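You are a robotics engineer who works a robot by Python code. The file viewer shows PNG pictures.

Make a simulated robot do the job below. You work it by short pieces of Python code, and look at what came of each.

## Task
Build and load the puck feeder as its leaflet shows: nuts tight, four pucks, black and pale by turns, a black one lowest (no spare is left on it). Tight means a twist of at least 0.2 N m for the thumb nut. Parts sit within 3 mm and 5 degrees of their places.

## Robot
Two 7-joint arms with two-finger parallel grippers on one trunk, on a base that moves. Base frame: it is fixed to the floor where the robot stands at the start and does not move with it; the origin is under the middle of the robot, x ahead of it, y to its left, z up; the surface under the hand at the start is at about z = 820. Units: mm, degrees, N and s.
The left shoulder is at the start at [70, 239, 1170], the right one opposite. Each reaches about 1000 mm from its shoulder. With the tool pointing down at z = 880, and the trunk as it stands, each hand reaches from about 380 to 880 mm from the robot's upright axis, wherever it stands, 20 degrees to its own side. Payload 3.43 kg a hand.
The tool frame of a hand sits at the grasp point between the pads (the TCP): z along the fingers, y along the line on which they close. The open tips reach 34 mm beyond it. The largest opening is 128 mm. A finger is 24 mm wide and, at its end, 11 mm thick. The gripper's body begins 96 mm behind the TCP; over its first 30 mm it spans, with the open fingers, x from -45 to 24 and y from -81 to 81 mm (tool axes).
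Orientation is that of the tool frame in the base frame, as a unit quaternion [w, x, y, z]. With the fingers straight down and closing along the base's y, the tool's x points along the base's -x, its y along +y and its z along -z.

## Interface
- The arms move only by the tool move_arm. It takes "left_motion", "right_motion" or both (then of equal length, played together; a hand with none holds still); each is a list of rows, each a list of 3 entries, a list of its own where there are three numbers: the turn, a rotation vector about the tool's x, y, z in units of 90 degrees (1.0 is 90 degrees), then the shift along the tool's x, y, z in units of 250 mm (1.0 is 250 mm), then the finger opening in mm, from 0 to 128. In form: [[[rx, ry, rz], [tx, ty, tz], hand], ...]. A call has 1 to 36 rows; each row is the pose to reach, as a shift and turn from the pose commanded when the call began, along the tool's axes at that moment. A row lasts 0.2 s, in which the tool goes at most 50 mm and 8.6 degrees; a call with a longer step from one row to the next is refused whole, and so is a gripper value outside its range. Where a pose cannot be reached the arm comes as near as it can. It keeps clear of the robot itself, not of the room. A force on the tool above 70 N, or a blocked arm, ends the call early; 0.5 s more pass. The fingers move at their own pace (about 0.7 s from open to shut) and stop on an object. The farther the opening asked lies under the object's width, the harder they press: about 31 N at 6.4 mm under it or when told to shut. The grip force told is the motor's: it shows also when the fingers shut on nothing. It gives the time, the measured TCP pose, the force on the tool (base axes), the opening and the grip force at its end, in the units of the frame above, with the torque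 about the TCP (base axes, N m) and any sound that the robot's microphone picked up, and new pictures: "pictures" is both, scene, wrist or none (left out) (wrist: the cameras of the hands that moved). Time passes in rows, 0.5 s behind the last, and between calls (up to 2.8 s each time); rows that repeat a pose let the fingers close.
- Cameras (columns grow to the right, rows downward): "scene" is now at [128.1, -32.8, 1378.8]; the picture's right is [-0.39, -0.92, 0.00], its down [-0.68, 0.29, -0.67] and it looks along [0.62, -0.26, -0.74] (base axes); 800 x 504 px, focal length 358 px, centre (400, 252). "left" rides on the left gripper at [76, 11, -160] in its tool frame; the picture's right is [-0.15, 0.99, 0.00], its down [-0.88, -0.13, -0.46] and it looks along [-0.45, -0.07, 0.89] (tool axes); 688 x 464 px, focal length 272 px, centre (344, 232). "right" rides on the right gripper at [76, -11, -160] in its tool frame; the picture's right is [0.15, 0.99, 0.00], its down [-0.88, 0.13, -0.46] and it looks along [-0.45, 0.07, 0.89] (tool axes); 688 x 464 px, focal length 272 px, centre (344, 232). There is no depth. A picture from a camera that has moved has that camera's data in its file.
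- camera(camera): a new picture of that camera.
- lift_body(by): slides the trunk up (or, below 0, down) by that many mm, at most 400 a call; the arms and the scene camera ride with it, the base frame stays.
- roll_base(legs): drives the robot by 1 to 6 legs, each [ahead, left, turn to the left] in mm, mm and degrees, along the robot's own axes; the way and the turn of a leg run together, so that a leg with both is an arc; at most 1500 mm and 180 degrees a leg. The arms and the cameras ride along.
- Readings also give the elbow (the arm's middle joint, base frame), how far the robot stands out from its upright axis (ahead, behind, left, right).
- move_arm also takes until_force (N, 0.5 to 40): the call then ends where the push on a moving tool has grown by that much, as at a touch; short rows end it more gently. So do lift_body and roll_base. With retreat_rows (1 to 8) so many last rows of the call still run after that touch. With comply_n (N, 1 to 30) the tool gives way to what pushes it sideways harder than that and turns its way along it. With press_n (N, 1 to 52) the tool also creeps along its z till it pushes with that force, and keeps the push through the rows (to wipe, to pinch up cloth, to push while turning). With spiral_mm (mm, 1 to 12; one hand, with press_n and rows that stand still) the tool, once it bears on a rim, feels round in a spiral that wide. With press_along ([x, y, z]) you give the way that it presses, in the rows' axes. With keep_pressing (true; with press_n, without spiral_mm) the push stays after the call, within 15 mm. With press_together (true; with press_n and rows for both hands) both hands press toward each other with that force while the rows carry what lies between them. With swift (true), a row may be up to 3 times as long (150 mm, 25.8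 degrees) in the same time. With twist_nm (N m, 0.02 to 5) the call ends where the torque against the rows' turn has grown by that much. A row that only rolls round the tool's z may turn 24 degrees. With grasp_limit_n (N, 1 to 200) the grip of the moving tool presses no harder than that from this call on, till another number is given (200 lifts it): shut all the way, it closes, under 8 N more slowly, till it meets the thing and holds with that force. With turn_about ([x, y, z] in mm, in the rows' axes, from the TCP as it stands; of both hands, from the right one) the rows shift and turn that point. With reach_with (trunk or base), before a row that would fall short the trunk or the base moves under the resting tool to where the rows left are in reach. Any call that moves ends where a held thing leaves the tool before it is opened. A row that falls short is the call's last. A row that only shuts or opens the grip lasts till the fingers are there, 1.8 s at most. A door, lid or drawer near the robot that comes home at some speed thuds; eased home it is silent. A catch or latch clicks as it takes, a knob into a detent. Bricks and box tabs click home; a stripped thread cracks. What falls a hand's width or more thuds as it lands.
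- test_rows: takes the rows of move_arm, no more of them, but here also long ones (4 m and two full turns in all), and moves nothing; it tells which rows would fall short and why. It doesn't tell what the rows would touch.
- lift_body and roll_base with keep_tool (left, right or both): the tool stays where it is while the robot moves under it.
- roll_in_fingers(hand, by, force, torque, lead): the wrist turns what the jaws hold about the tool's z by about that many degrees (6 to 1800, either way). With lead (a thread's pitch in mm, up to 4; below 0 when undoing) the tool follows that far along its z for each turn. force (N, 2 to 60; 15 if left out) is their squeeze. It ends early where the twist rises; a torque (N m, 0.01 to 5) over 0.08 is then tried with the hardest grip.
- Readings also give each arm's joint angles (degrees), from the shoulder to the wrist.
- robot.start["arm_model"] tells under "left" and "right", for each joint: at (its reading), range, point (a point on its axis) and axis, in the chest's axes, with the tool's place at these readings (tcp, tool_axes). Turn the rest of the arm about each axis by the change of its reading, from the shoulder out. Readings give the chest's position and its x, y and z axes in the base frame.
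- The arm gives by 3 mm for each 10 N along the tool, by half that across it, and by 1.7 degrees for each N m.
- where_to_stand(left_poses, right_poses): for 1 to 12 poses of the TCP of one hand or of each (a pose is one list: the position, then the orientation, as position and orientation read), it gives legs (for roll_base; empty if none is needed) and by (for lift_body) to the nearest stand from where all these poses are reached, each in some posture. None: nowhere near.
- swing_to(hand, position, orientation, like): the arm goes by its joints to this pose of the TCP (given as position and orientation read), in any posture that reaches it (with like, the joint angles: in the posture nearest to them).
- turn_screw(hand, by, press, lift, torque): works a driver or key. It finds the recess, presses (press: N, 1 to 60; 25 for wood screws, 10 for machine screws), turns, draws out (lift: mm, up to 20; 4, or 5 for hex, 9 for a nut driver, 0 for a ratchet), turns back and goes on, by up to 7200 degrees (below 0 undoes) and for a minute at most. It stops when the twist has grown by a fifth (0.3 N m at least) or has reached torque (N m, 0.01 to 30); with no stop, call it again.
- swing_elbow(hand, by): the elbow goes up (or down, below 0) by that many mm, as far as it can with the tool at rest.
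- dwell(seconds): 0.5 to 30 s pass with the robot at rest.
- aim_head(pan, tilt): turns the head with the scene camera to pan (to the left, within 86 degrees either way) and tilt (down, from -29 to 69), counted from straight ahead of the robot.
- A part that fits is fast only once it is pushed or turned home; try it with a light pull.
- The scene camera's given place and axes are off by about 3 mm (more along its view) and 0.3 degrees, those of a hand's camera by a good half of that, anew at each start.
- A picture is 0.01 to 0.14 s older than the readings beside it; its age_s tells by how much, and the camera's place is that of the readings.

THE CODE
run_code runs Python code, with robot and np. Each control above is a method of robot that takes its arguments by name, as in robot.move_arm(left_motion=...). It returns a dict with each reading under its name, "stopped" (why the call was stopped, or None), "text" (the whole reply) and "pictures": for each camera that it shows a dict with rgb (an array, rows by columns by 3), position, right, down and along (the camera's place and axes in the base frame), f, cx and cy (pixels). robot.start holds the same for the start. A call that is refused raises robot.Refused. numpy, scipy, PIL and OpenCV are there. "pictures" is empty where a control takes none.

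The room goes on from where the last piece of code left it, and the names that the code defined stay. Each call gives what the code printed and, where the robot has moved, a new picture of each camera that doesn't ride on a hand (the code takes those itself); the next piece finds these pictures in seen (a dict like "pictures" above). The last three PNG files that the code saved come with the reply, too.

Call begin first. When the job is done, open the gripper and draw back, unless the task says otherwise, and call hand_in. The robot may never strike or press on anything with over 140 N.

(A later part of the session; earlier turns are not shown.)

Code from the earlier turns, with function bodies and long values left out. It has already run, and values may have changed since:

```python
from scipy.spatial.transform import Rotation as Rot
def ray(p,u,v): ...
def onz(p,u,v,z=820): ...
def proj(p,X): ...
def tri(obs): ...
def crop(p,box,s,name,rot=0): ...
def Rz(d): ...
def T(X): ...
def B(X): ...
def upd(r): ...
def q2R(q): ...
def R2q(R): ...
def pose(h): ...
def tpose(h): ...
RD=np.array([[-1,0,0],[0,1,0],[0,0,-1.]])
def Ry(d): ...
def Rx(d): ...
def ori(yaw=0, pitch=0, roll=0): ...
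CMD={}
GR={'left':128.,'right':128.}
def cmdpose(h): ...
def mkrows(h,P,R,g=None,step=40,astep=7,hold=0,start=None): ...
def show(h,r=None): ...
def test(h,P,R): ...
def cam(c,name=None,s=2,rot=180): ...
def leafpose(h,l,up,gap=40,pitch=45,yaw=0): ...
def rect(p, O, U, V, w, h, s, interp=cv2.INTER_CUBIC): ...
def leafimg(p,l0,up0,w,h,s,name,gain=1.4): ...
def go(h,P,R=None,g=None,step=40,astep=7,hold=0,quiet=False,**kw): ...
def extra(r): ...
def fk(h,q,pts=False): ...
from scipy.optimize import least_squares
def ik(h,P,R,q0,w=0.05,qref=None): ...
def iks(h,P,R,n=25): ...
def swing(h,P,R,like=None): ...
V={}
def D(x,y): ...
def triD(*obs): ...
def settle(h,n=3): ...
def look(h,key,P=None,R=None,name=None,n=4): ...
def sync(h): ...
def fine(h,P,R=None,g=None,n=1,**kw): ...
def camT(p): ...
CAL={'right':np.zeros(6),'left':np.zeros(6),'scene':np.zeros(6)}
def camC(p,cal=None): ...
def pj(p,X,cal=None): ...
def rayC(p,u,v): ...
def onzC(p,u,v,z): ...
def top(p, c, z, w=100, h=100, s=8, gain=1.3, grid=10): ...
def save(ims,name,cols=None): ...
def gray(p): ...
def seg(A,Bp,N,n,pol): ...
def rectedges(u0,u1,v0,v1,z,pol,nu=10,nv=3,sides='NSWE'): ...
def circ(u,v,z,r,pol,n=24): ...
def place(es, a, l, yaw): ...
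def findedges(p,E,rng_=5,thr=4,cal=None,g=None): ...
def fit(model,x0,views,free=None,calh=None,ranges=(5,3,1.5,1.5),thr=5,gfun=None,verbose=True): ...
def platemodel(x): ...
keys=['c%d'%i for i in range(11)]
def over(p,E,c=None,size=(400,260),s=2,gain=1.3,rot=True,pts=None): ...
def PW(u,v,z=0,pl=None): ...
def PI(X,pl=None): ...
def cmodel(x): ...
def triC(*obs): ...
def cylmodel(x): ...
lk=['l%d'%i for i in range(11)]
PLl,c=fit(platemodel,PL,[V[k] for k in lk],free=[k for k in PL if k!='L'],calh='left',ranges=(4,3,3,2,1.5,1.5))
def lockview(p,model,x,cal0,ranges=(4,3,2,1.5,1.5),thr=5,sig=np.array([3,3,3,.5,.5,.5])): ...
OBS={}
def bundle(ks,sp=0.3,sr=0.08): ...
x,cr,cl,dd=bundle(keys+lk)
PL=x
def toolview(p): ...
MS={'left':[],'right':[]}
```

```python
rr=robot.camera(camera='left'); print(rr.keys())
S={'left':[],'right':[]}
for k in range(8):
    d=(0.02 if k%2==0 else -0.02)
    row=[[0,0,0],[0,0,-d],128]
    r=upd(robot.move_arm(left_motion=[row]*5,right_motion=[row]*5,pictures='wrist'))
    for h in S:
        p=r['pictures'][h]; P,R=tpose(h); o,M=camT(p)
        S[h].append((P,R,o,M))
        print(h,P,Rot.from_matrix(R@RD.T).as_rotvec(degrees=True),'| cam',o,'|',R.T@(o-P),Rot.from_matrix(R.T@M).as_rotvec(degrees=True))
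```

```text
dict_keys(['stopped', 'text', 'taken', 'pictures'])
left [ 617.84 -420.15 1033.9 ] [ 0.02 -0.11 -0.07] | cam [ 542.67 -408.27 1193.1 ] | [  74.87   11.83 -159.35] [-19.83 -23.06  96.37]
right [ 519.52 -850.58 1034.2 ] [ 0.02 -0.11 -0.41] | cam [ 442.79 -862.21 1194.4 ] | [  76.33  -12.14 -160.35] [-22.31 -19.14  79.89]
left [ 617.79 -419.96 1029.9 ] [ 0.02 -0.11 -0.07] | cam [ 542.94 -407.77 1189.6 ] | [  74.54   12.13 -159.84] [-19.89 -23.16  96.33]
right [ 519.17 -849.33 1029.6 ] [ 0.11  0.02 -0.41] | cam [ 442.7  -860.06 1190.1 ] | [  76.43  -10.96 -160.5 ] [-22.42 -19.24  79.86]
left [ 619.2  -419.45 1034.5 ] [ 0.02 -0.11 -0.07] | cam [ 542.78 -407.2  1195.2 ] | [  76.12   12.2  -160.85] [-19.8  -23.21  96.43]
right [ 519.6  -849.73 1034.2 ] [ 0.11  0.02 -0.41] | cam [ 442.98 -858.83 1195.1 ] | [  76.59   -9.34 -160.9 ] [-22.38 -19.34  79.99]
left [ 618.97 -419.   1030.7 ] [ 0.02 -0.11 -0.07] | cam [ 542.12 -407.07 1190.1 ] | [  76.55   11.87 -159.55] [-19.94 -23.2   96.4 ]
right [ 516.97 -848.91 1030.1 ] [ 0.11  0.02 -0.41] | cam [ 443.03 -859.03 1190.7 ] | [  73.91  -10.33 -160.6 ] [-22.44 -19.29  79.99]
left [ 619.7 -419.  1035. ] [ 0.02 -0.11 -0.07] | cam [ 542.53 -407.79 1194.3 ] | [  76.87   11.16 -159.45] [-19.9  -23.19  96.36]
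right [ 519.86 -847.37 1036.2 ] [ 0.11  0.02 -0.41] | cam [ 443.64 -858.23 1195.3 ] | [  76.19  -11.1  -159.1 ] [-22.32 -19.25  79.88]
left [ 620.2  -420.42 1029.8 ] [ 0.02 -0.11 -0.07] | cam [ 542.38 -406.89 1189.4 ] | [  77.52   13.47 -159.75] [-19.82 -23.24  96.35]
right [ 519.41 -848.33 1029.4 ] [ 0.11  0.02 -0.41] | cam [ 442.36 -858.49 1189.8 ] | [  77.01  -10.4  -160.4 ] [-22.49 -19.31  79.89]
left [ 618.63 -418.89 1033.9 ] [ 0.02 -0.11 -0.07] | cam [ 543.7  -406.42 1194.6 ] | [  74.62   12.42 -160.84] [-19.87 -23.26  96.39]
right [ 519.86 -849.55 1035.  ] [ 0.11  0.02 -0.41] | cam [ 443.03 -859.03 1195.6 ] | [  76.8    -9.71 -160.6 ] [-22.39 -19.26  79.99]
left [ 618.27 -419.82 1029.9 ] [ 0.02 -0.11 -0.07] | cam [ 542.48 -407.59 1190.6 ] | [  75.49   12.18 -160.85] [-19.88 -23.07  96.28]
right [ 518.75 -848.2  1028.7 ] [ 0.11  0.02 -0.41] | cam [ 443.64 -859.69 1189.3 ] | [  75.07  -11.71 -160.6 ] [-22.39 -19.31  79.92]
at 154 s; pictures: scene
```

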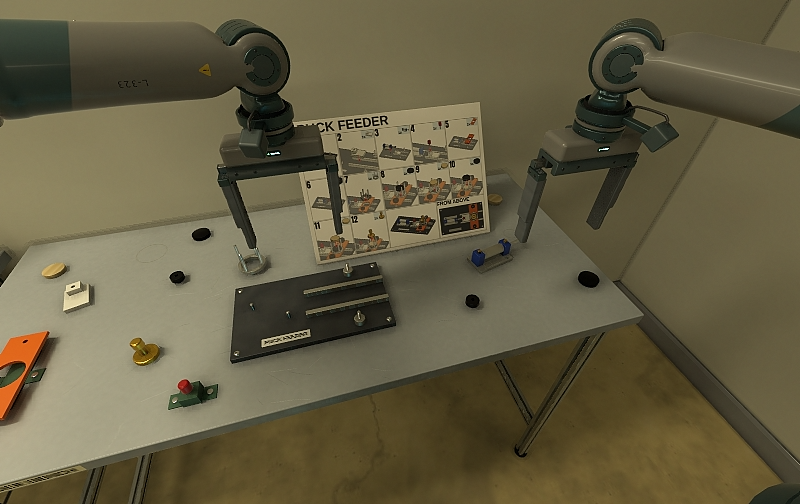

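```python
MOUNT={}
for h in S:
    o=np.mean([R.T@(o-P) for P,R,o,M in S[h]],0); M=Rot.from_matrix([R.T@M for P,R,o,M in S[h]]).mean().as_matrix()
    MOUNT[h]=(o,M); print(h,o,'true',o+M@CAL[h][:3])
def fingerpts(w):
    return np.array([[sx,sy*w/2,z] for sx in (-12,12) for sy in (-1,1) for z in (34,24,14,4,-6,-16)],float)
ims=[]
for h,k in (('left','l10'),('right','y1')):
    tv=toolview(V[k])
    for sy in (-1,1):
        ims.append(over(tv,fingerpts(128.2),c=[0,sy*66,24],size=(80,80),s=9,gain=1.8))
save(ims,'a.png',2)
```

```text
left [  75.82   12.16 -160.06] true [  73.72    9.45 -158.36]
right [  76.04  -10.71 -160.38] true [  76.75   -9.8  -161.8 ]
at 154 s; pictures: a.png
```

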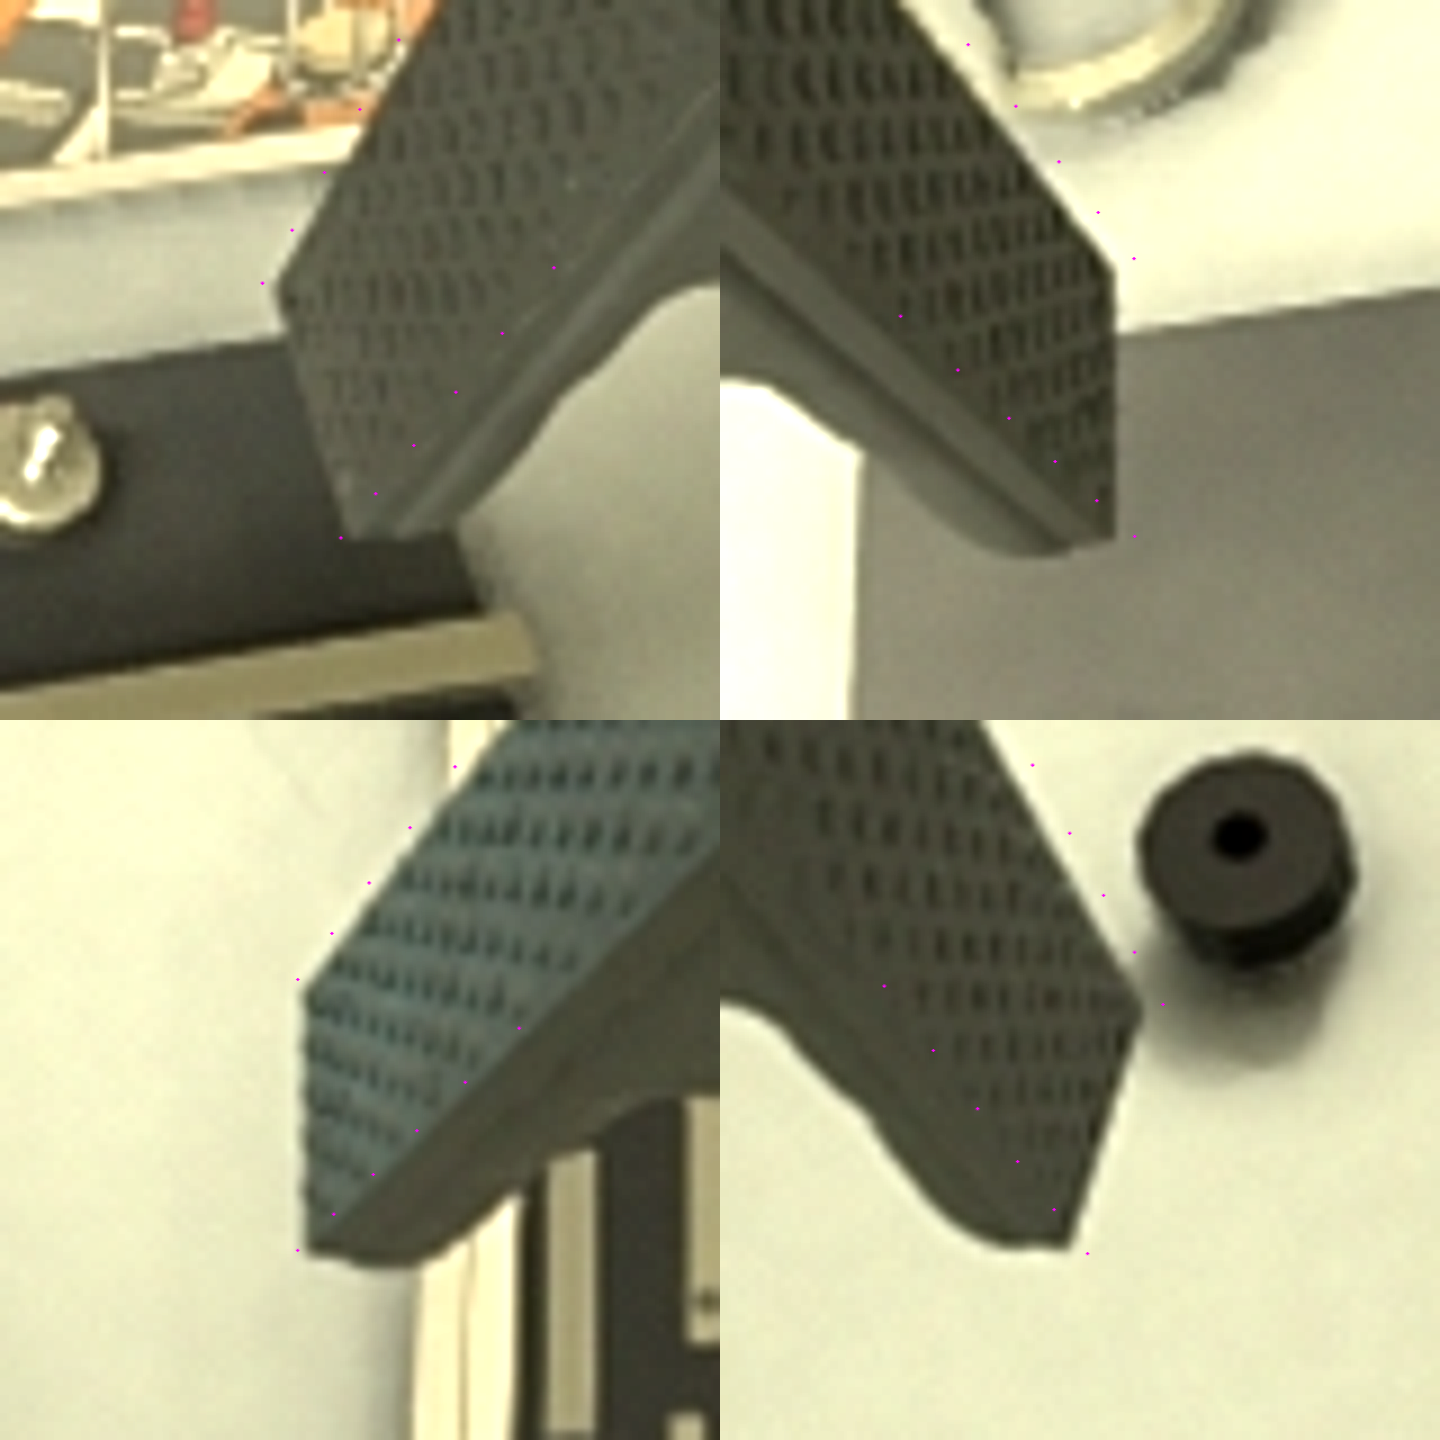

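```python
r=upd(robot.roll_base(legs=[[55,190,0]])); CMD.clear(); extra(r)
print(T([*r['robot x, y, heading'][:2],0]),r['robot x, y, heading'][2]); show('left');show('right')
r=upd(robot.aim_head(pan=0,tilt=48))
look('left','s0',[780,40,950],ori(0),'a.png')
look('left','s1',[770,60,940],ori(90),'b.png')
```

```text
[  53.33 -252.      0.  ] -16.4
left t 156.4 p [ 676.87 -228.43 1029.8 ] yaw -0.2 z [-0.003, 0.004, -1.0] F [-0.18  0.26 -0.5 ] M [0.03 0.01 0.  ] w 128.3 gf 0.1 stop: None
right t 156.4 p [ 575.48 -656.82 1028.8 ] yaw -0.6 z [-0.001, 0.004, -1.0] F [ 0.54 -0.06 -0.2 ] M [ 0.   -0.01  0.02] w 128.2 gf 0.1 stop: None
left t 160.0 p [779.95  41.95 950.3 ] yaw -0.2 z [-0.002, 0.002, -1.0] F [ 0.26 -0.55 -0.2 ] M [ 0.03 -0.03 -0.01] w 128.3 gf 0.0 stop: None
left t 163.5 p [771.13  60.24 940.2 ] yaw 90.0 z [0.008, 0.001, -1.0] F [0.29 0.08 1.2 ] M [ 0.02 -0.02 -0.02] w 128.3 gf 0.0 stop: None
at 164 s; pictures: scene, a.png, b.png
```

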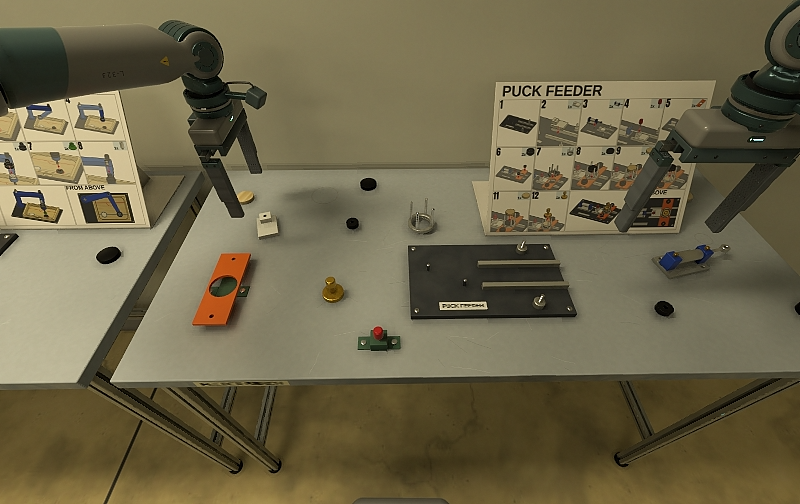

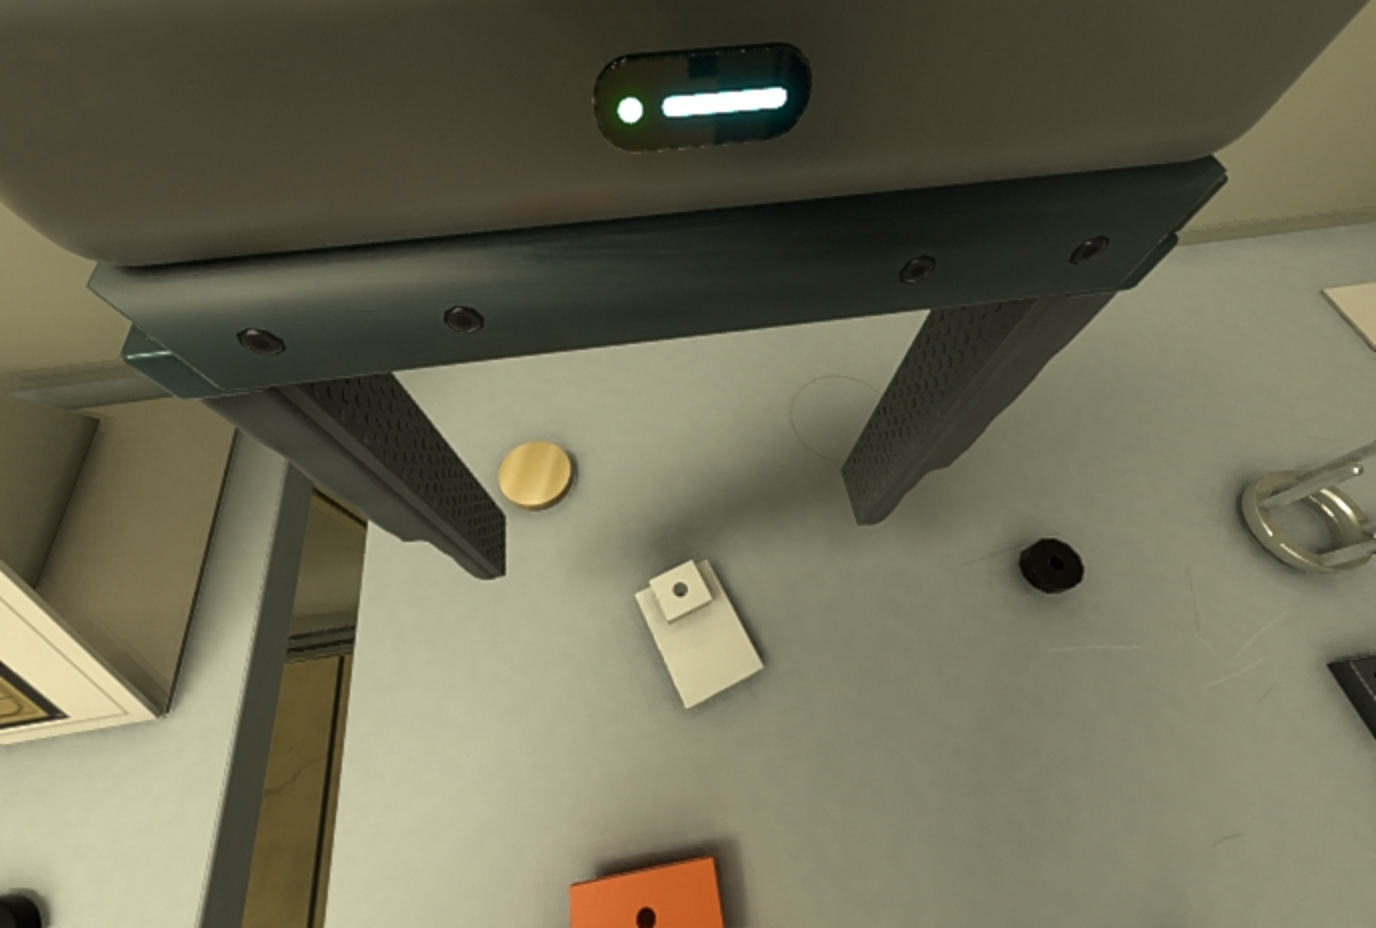

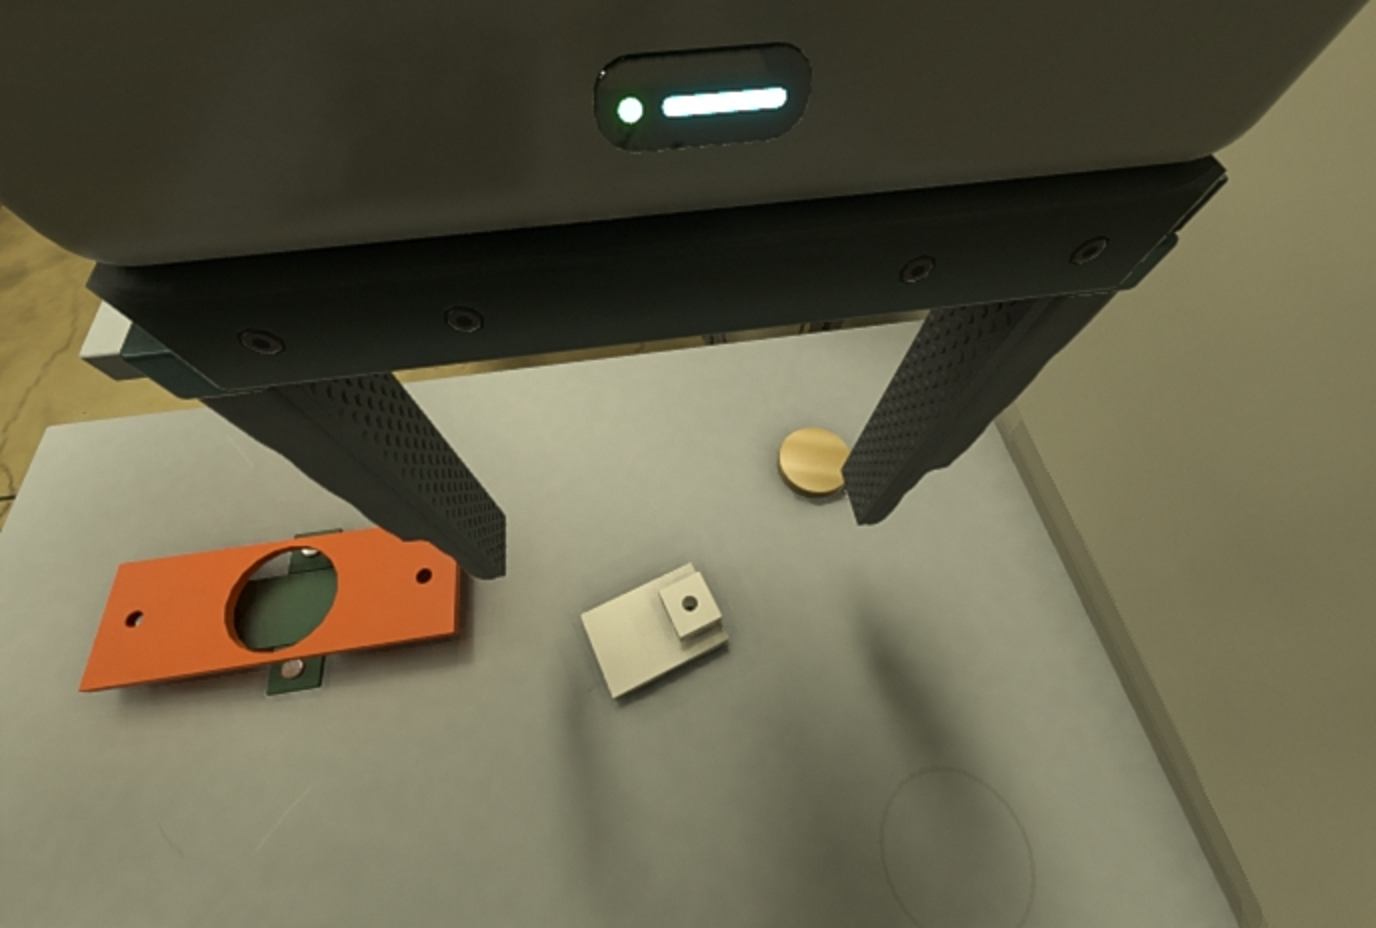

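```python
hs=triC(('s0',681,589),('s1',689,603));print('hole',*hs)
cA=triC(('s0',687,707),('s1',582,613));cB=triC(('s0',763,664),('s1',614,697));print(cA,cB,np.linalg.norm(cA[0]-cB[0]))
print('boss',triC(('s0',667,620),('s1',659,587)),triC(('s0',712,596),('s1',679,637)))
m=(cA[0]+cB[0])/2; d=hs[0]-m; yw=np.degrees(np.arctan2(d[1],d[0])); print(yw,np.linalg.norm(d[:2]))
look('left','s2',[hs[0][0],hs[0][1],915],ori(yw))
look('left','s3',[hs[0][0],hs[0][1],915],ori(yw,30),'b.png')
def slmodel(x):
    # origin hole; u towards the long end
    es=circ(0,0,x['zt'],x['hr'],-1,12)+rectedges(x['b0'],x['b1'],-x['bw'],x['bw'],x['zt'],0,4,4)
    es+=rectedges(x['b0'],x['L'],-x['w'],x['w'],x['zb'],0,8,6,'NSE')
    return place(es,x['a'],x['l'],x['yaw'])
SL0=dict(a=hs[0][0],l=hs[0][1],yaw=yw-90,zt=hs[0][2],zb=m[2],hr=3.3,b0=-12,b1=12,bw=12,w=21,L=np.linalg.norm(d[:2]))
SL=fit(slmodel,SL0,[V[k] for k in ['s0','s1','s2','s3']],ranges=(2,2,1.5),thr=3)
save([over(V[k],slmodel(SL),size=(110,110),s=5,gain=1) for k in ['s0','s1','s2','s3']],'a.png',2)
```

```text
hole [771.83  42.99 846.43] 0.03
(array([720.84,  48.28, 834.47]), 0.32) (array([733.19,   9.47, 835.11]), 0.19) 40.73135052976491
boss (array([758.73,  51.99, 846.64]), 0.45) (array([765.43,  28.68, 848.33]), 0.36)
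17.471201420843162 46.986251679224125
left t 166.6 p [771.89  43.62 914.  ] yaw 17.3 z [0.006, -0.0, -1.0] F [-0.15  0.17  0.3 ] M [-0.02  0.01 -0.01] w 128.3 gf 0.0 stop: None
left t 168.5 p [771.63  43.44 914.1 ] yaw 17.6 z [0.48, 0.148, -0.865] F [0.33 0.3  0.1 ] M [-0.02  0.04  0.  ] w 128.3 gf 0.1 stop: None
{'a': 772.46, 'l': 43.5, 'yaw': -72.47, 'zt': 842.54, 'zb': 830.75, 'hr': 3.48, 'b0': -10.82, 'b1': 10.88, 'bw': 11.86, 'w': 20.74, 'L': 48.8} n 196 med 0.116
at 169 s; pictures: scene, b.png, a.png
```

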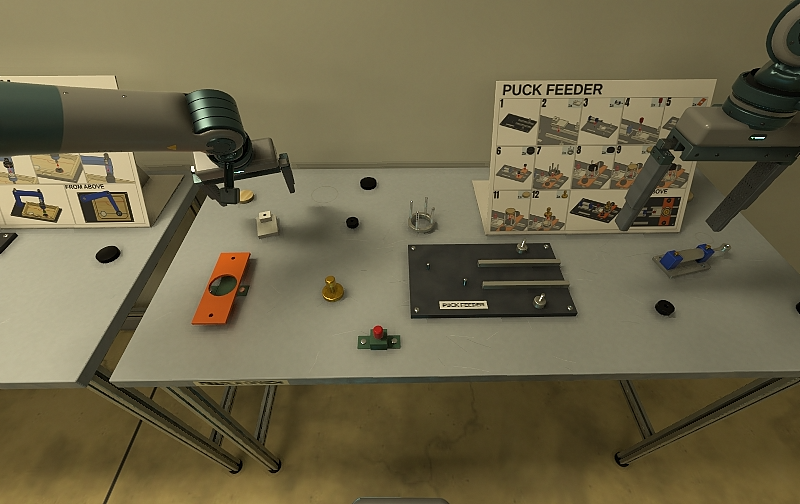

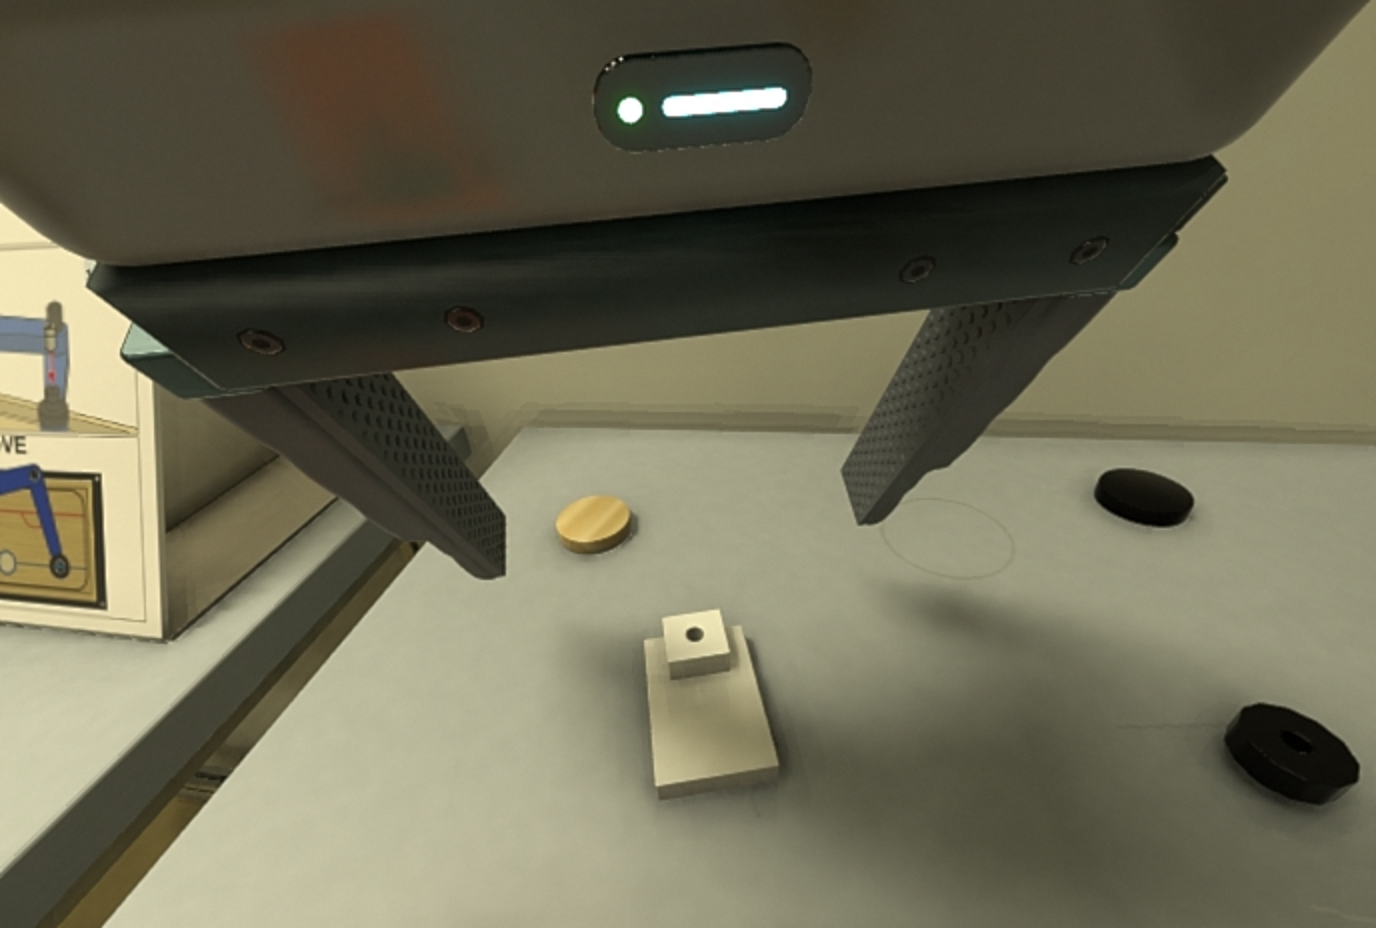

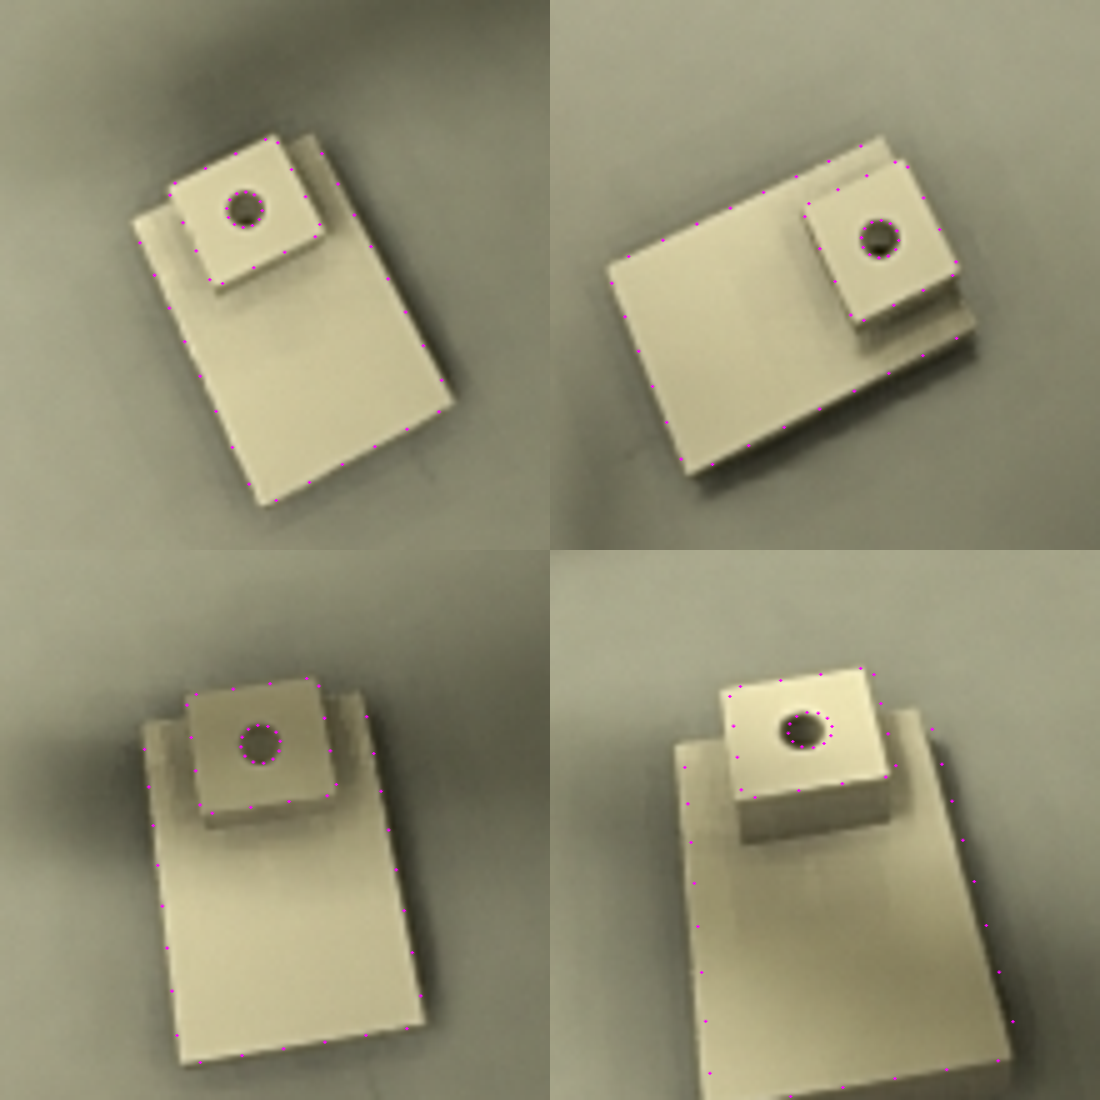

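```python
def camtool(h,p=None):
    # tool pose (table frame) from the camera's place
    p=p or cam(h); o,M=camT(p); R=M@MOUNT[h][1].T; return o-R@MOUNT[h][0],R
def est(h):
    P1,R1=tpose(h); P2,R2=camtool(h)
    return 0.3*P1+0.7*P2,R2
def sync(h):
    CMD[h]=est(h)
def touch(h,dz,f=3,step=1.0,dirv=(0,0,-1)):
    P,R=cmdpose(h); 
    r=go(h,P+np.array(dirv)*dz,R,step=step,until_force=f); return r
go('left',[760,-30,900],ori(17.5),g=34)
fine('left',[760,-30,864],ori(17.5))
r=touch('left',16,3,0.7)
r=upd(robot.dwell(seconds=0.6)); show('left'); print(est('left')[0])
```

```text
left t 170.6 p [758.85 -28.56 898.9 ] yaw 17.5 z [0.003, 0.003, -1.0] F [-0.16  0.58 -0.7 ] M [-0.01  0.02 -0.06] w 33.7 gf 0.1 stop: None
left t 172.6 p [759.5  -32.33 862.7 ] yaw 17.4 z [0.002, -0.006, -1.0] F [-0.01 -0.32  0.1 ] M [-0.02  0.03 -0.02] w 33.7 gf 0.0 stop: None
left t 176.8 p [757.48 -32.17 853.4 ] yaw 17.4 z [-0.001, -0.004, -1.0] F [-0.25  0.14  0.6 ] M [-0.02  0.02 -0.03] w 33.7 gf 0.0 stop: stopped in row 19 (left hand): the force on the tool changed by as much as was asked; the commanded pose now lies on the row's line, as far along as the tool got
   >> stopped in row 19 (left hand): the force on the tool changed by as much as was asked; the commanded pose now lies on the row's line, as far along as the tool got
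left t 177.4 p [757.45 -32.07 853.5 ] yaw 17.4 z [0.002, -0.006, -1.0] F [-0.88 -0.56 -0.4 ] M [-0.04 -0.   -0.01] w 33.7 gf 0.1 stop: None
[757.49 -31.2  853.81]
at 177 s; pictures: scene
```

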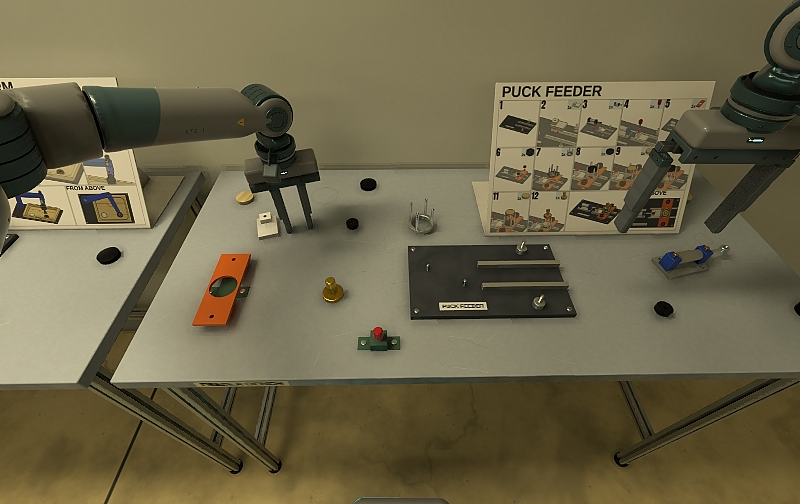

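```python
def trueT(h,p):
    # tool pose consistent with the calibrated camera pose of picture p
    return camtool(h,p)
def intool(h,p,X):
    P,R=camtool(h,p); return (np.array(X,float)-P)@R
def yawof(R): return np.degrees(np.arctan2(-R[0,1],R[1,1]))
def nudge(h,d=(0,0,0),dyaw=0,hold=3,step=10,**kw):
    P,R=cmdpose(h); return go(h,P+np.array(d,float),Rz(dyaw)@R,hold=hold,step=step,**kw)
sync('left')
nudge('left',[0,0,45],step=30,quiet=True)
go('left',[SL['a'],SL['l'],895],ori(17.5),g=44,hold=4); sync('left')
go('left',[SL['a'],SL['l'],882],ori(17.5),hold=4,step=10)
p=look('left','t'); x=fit(slmodel,SL,[p],free=['a','l','yaw'],ranges=(3,2,1.5),thr=3)
P,R=camtool('left',p); print(P,yawof(R),R[:,2],intool('left',p,[x['a'],x['l'],x['zt']]))
save(over(p,slmodel(x),size=(160,160),s=5,gain=1),'a.png')
```

```text
left t 180.4 p [773.54  46.58 894.  ] yaw 17.7 z [-0.01, -0.001, -1.0] F [-0.44  0.08 -0.2 ] M [0.   0.02 0.04] w 44.1 gf 0.0 stop: None
left t 181.7 p [771.55  41.13 884.3 ] yaw 17.9 z [-0.002, -0.001, -1.0] F [0.19 0.78 0.3 ] M [0.02 0.02 0.01] w 44.1 gf 0.1 stop: None
left t 181.7 p [771.55  41.13 884.3 ] yaw 17.9 z [-0.002, -0.001, -1.0] F [0.19 0.78 0.3 ] M [0.02 0.02 0.01] w 44.1 gf 0.1 stop: None
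{'a': 772.84, 'l': 44.06, 'yaw': -72.39, 'zt': 842.54, 'zb': 830.75, 'hr': 3.48, 'b0': -10.82, 'b1': 10.88, 'bw': 11.86, 'w': 20.74, 'L': 48.8} n 52 med 0.154 
[772.51  41.06 883.9 ] 17.79107132147276 [ 0. -0. -1.] [-1.21  2.8  41.36]
at 182 s; pictures: scene, a.png
```

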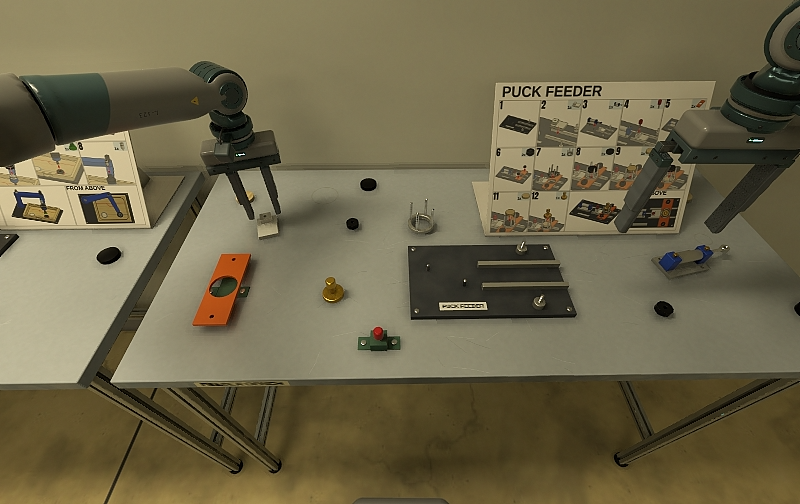

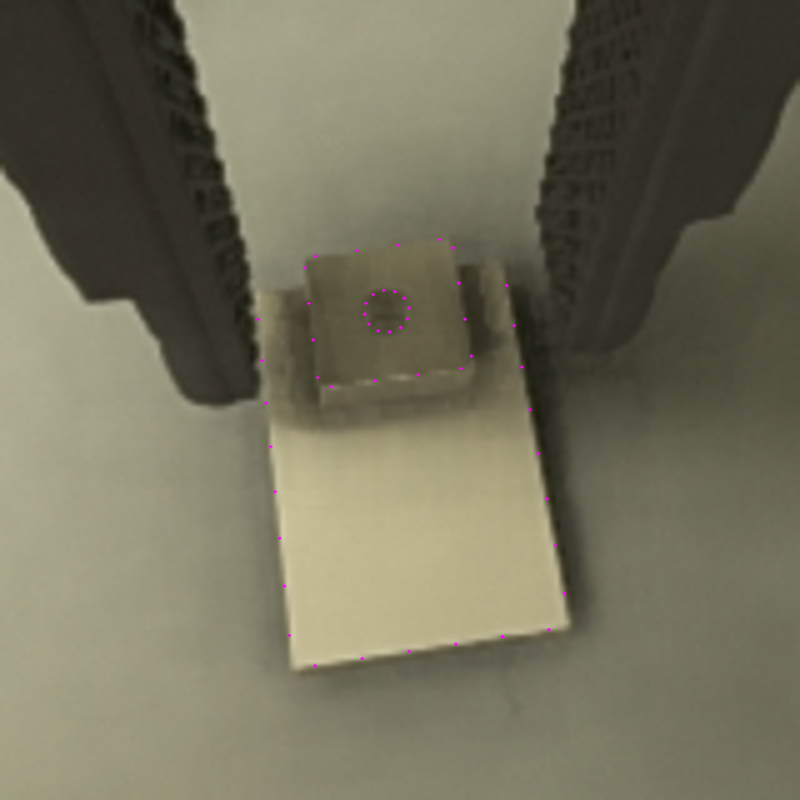

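```python
def watch(h,n=3,dt=0.6):
    for k in range(n):
        r=upd(robot.dwell(seconds=dt)); print(r['time'],tpose(h)[0],camtool(h)[0],T(r['chest position']))
watch('left',2)
nudge('left',[0,3,0],hold=1); print(camtool('left')[0]); watch('left',3)
nudge('left',[0,0,-8],hold=1); print(camtool('left')[0]); watch('left',3)
```

```text
182.3 [771.52  41.23 884.4 ] [772.48  41.17 883.9 ] [  61.15 -250.62 1172.2 ]
182.9 [771.55  41.13 884.4 ] [772.49  41.16 884.  ] [  61.15 -250.62 1172.2 ]
left t 183.5 p [772.51  44.   883.1 ] yaw 17.7 z [-0.001, -0.004, -1.0] F [ 0.32 -0.01 -1.1 ] M [ 0.   -0.01  0.  ] w 44.1 gf 0.0 stop: None
[772.31  43.35 882.97]
184.1 [772.41  43.97 883.1 ] [772.3   43.42 882.87] [  61.15 -250.62 1172.2 ]
184.7 [772.44  43.88 883.1 ] [772.24  43.28 882.87] [  61.15 -250.62 1172.2 ]
185.3 [772.44  43.88 883.1 ] [772.24  43.29 882.87] [  61.15 -250.62 1172.2 ]
left t 185.9 p [771.28  43.55 875.9 ] yaw 17.7 z [-0.001, -0.002, -1.0] F [-0.37  0.21  0.1 ] M [ 0.02 -0.03  0.01] w 44.1 gf 0.1 stop: None
[771.34  42.45 875.75]
186.5 [771.28  43.55 876.2 ] [771.34  42.48 876.1 ] [  60.05 -251.14 1176.9 ]
187.1 [771.26  43.65 876.2 ] [771.34  42.49 876.1 ] [  60.05 -251.14 1176.9 ]
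187.7 [771.26  43.65 876.1 ] [771.33  42.49 876.1 ] [  60.05 -251.14 1176.9 ]
at 188 s; pictures: scene
```

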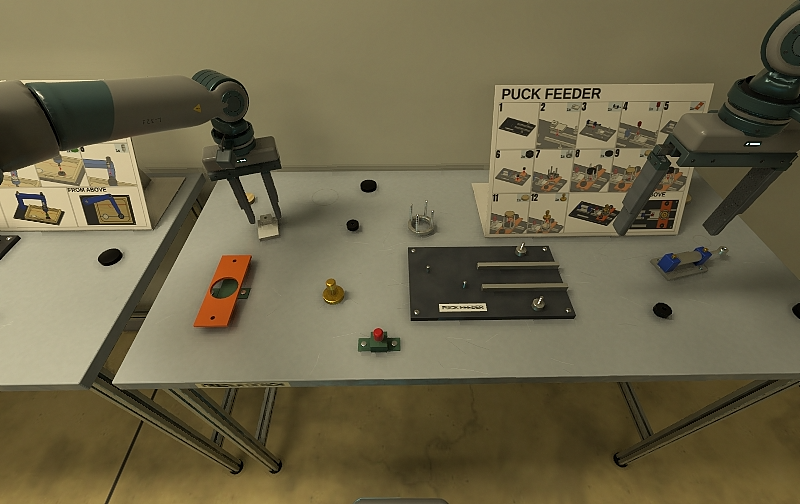

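```python
def servo(h,model,x,ztcp,off=(0,0),yawoff=0,tol=0.6,n=4,free=('a','l','yaw'),ranges=(3,2,1.5),thr=3,gfun=None,useyaw=True):
    # bring the TCP over the model's origin (+off in model u,v) at height ztcp
    for k in range(n):
        p=cam(h); p['hand']=h; V['t']=p
        x=fit(model,x,[p],free=list(free),ranges=ranges,thr=thr,gfun=gfun,verbose=False)
        P,R=camtool(h,p)
        tgt=Rz(x['yaw']-90)@np.array([off[0],off[1],0])+[x['a'],x['l'],ztcp]
        d=tgt-P; dy=((x['yaw']+yawoff-yawof(R))+180)%360-180 if useyaw else 0
        print('servo',np.round([x['a'],x['l'],x['yaw']],2),'d',d,'dyaw %.2f'%dy,'tilt',np.round(R[:2,2],3).tolist())
        if np.abs(d).max()<tol and abs(dy)<0.5: break
        if k==n-1: break
        Pc,Rc=cmdpose(h)
        go(h,Pc+d,ori(yawof(R)+dy)@R.T@Rc,step=6,hold=2,quiet=True)
    return x
def grip(h,g,n=1,**kw):
    GR[h]=g; r=upd(robot.move_arm(**{h+'_motion':[[[0,0,0],[0,0,0],float(g)]]*n},**kw)); show(h); extra(r); return r
SL=servo('left',slmodel,x,868.5,yawoff=90)
p0=V['t']
grip('left',0,4,grasp_limit_n=20)
p=look('left','t'); x=fit(slmodel,SL,[p],free=['a','l','yaw'],ranges=(3,2,1.5),thr=3); print(intool('left',p,[x['a'],x['l'],x['zt']]))
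save([over(q,slmodel(y),size=(160,160),s=4,gain=1) for q,y in ((p0,SL),(p,x))],'a.png')
```

```text
servo [771.51  43.27 -72.52] d [ 0.18  0.78 -7.6 ] dyaw -0.26 tilt [0.001, -0.003]
servo [772.23  44.08 -72.44] d [ 0.07  1.1  -0.24] dyaw 0.33 tilt [-0.0, -0.0]
servo [772.34  42.93 -72.48] d [-0.98 -0.53 -0.47] dyaw 0.32 tilt [0.0, -0.001]
servo [772.5   43.74 -72.5 ] d [ 0.61 -0.32  0.97] dyaw -0.27 tilt [-0.0, 0.002]
left t 191.8 p [771.18  45.39 868.4 ] yaw 17.9 z [0.002, -0.001, -1.0] F [-0.21  0.36  0.5 ] M [ 0.02  0.02 -0.02] w 23.6 gf 18.1 stop: None
left t 191.8 p [771.18  45.39 868.4 ] yaw 17.9 z [0.002, -0.001, -1.0] F [-0.21  0.36  0.5 ] M [ 0.02  0.02 -0.02] w 23.6 gf 18.1 stop: None
{'a': 771.4, 'l': 45.21, 'yaw': -72.09, 'zt': 842.54, 'zb': 830.75, 'hr': 3.48, 'b0': -10.82, 'b1': 10.88, 'bw': 11.86, 'w': 20.74, 'L': 48.8} n 44 med 0.142 
[-0.3   0.56 24.53]
at 192 s; pictures: scene, a.png
```

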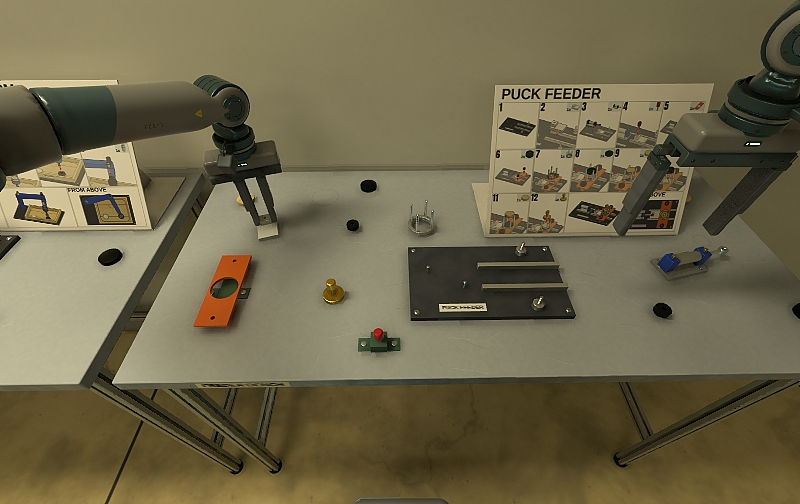

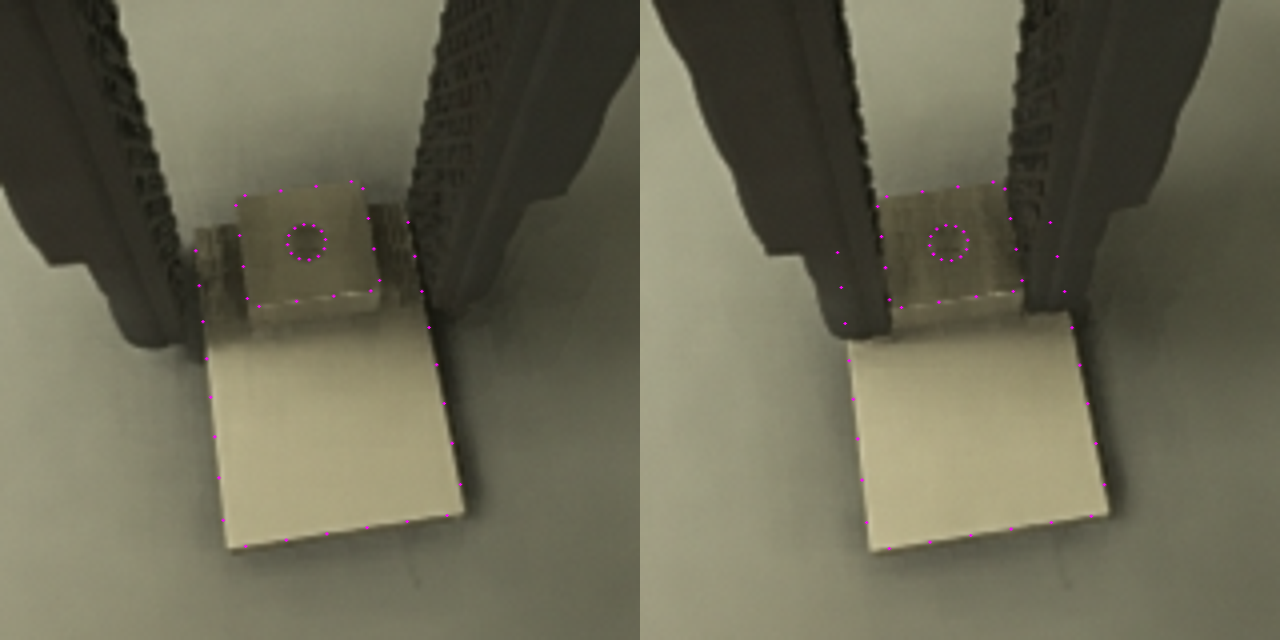

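```python
nudge('left',[0,0,20],step=7,hold=0,quiet=True)
nudge('left',[0,0,75],step=25,hold=0)
go('right',[540,-760,1040],ori(0),quiet=True)
go('left',PW(25,0,960),ori(90.5),hold=3); sync('left')
p1=look('left','t1',PW(25,0,915),ori(90.5),'a.png')
x=fit(platemodel,PL,[p1],free=['a','l','yaw'],ranges=(6,4,3,2,1.5))
save(over(p1,platemodel(x),size=(400,300),s=3),'b.png')
```

```text
left t 194.1 p [769.97  44.53 962.4 ] yaw 17.6 z [-0.004, 0.001, -1.0] F [-0.01 -0.32 -0.9 ] M [ 0.03 -0.03 -0.02] w 23.6 gf 17.7 stop: None
left t 199.0 p [ 608.46 -429.97  969.8 ] yaw 90.4 z [-0.002, -0.009, -1.0] F [-0.18  0.99  0.1 ] M [ 0.   -0.01 -0.02] w 23.6 gf 18.2 stop: None
left t 200.5 p [ 609.6  -431.42  912.  ] yaw 90.4 z [0.002, -0.004, -1.0] F [-0.18 -0.47 -0.5 ] M [0.01 0.01 0.05] w 23.6 gf 18.0 stop: None
{'a': 608.94, 'l': -404.27, 'yaw': 0.66, 'L': 161.0, 'g': 21.56, 'w': 9.56, 'zr': 843.02, 'lu0': -83.02, 'lu1': 2.7, 'lv0': -73.32, 'lv1': -56.87, 'zl': 831.84, 'pu0': -135.47, 'pu1': 160.37, 'pv': 85.27, 'zp': 830.67} n 83 med 0.12
at 200 s; pictures: scene, a.png, b.png
```

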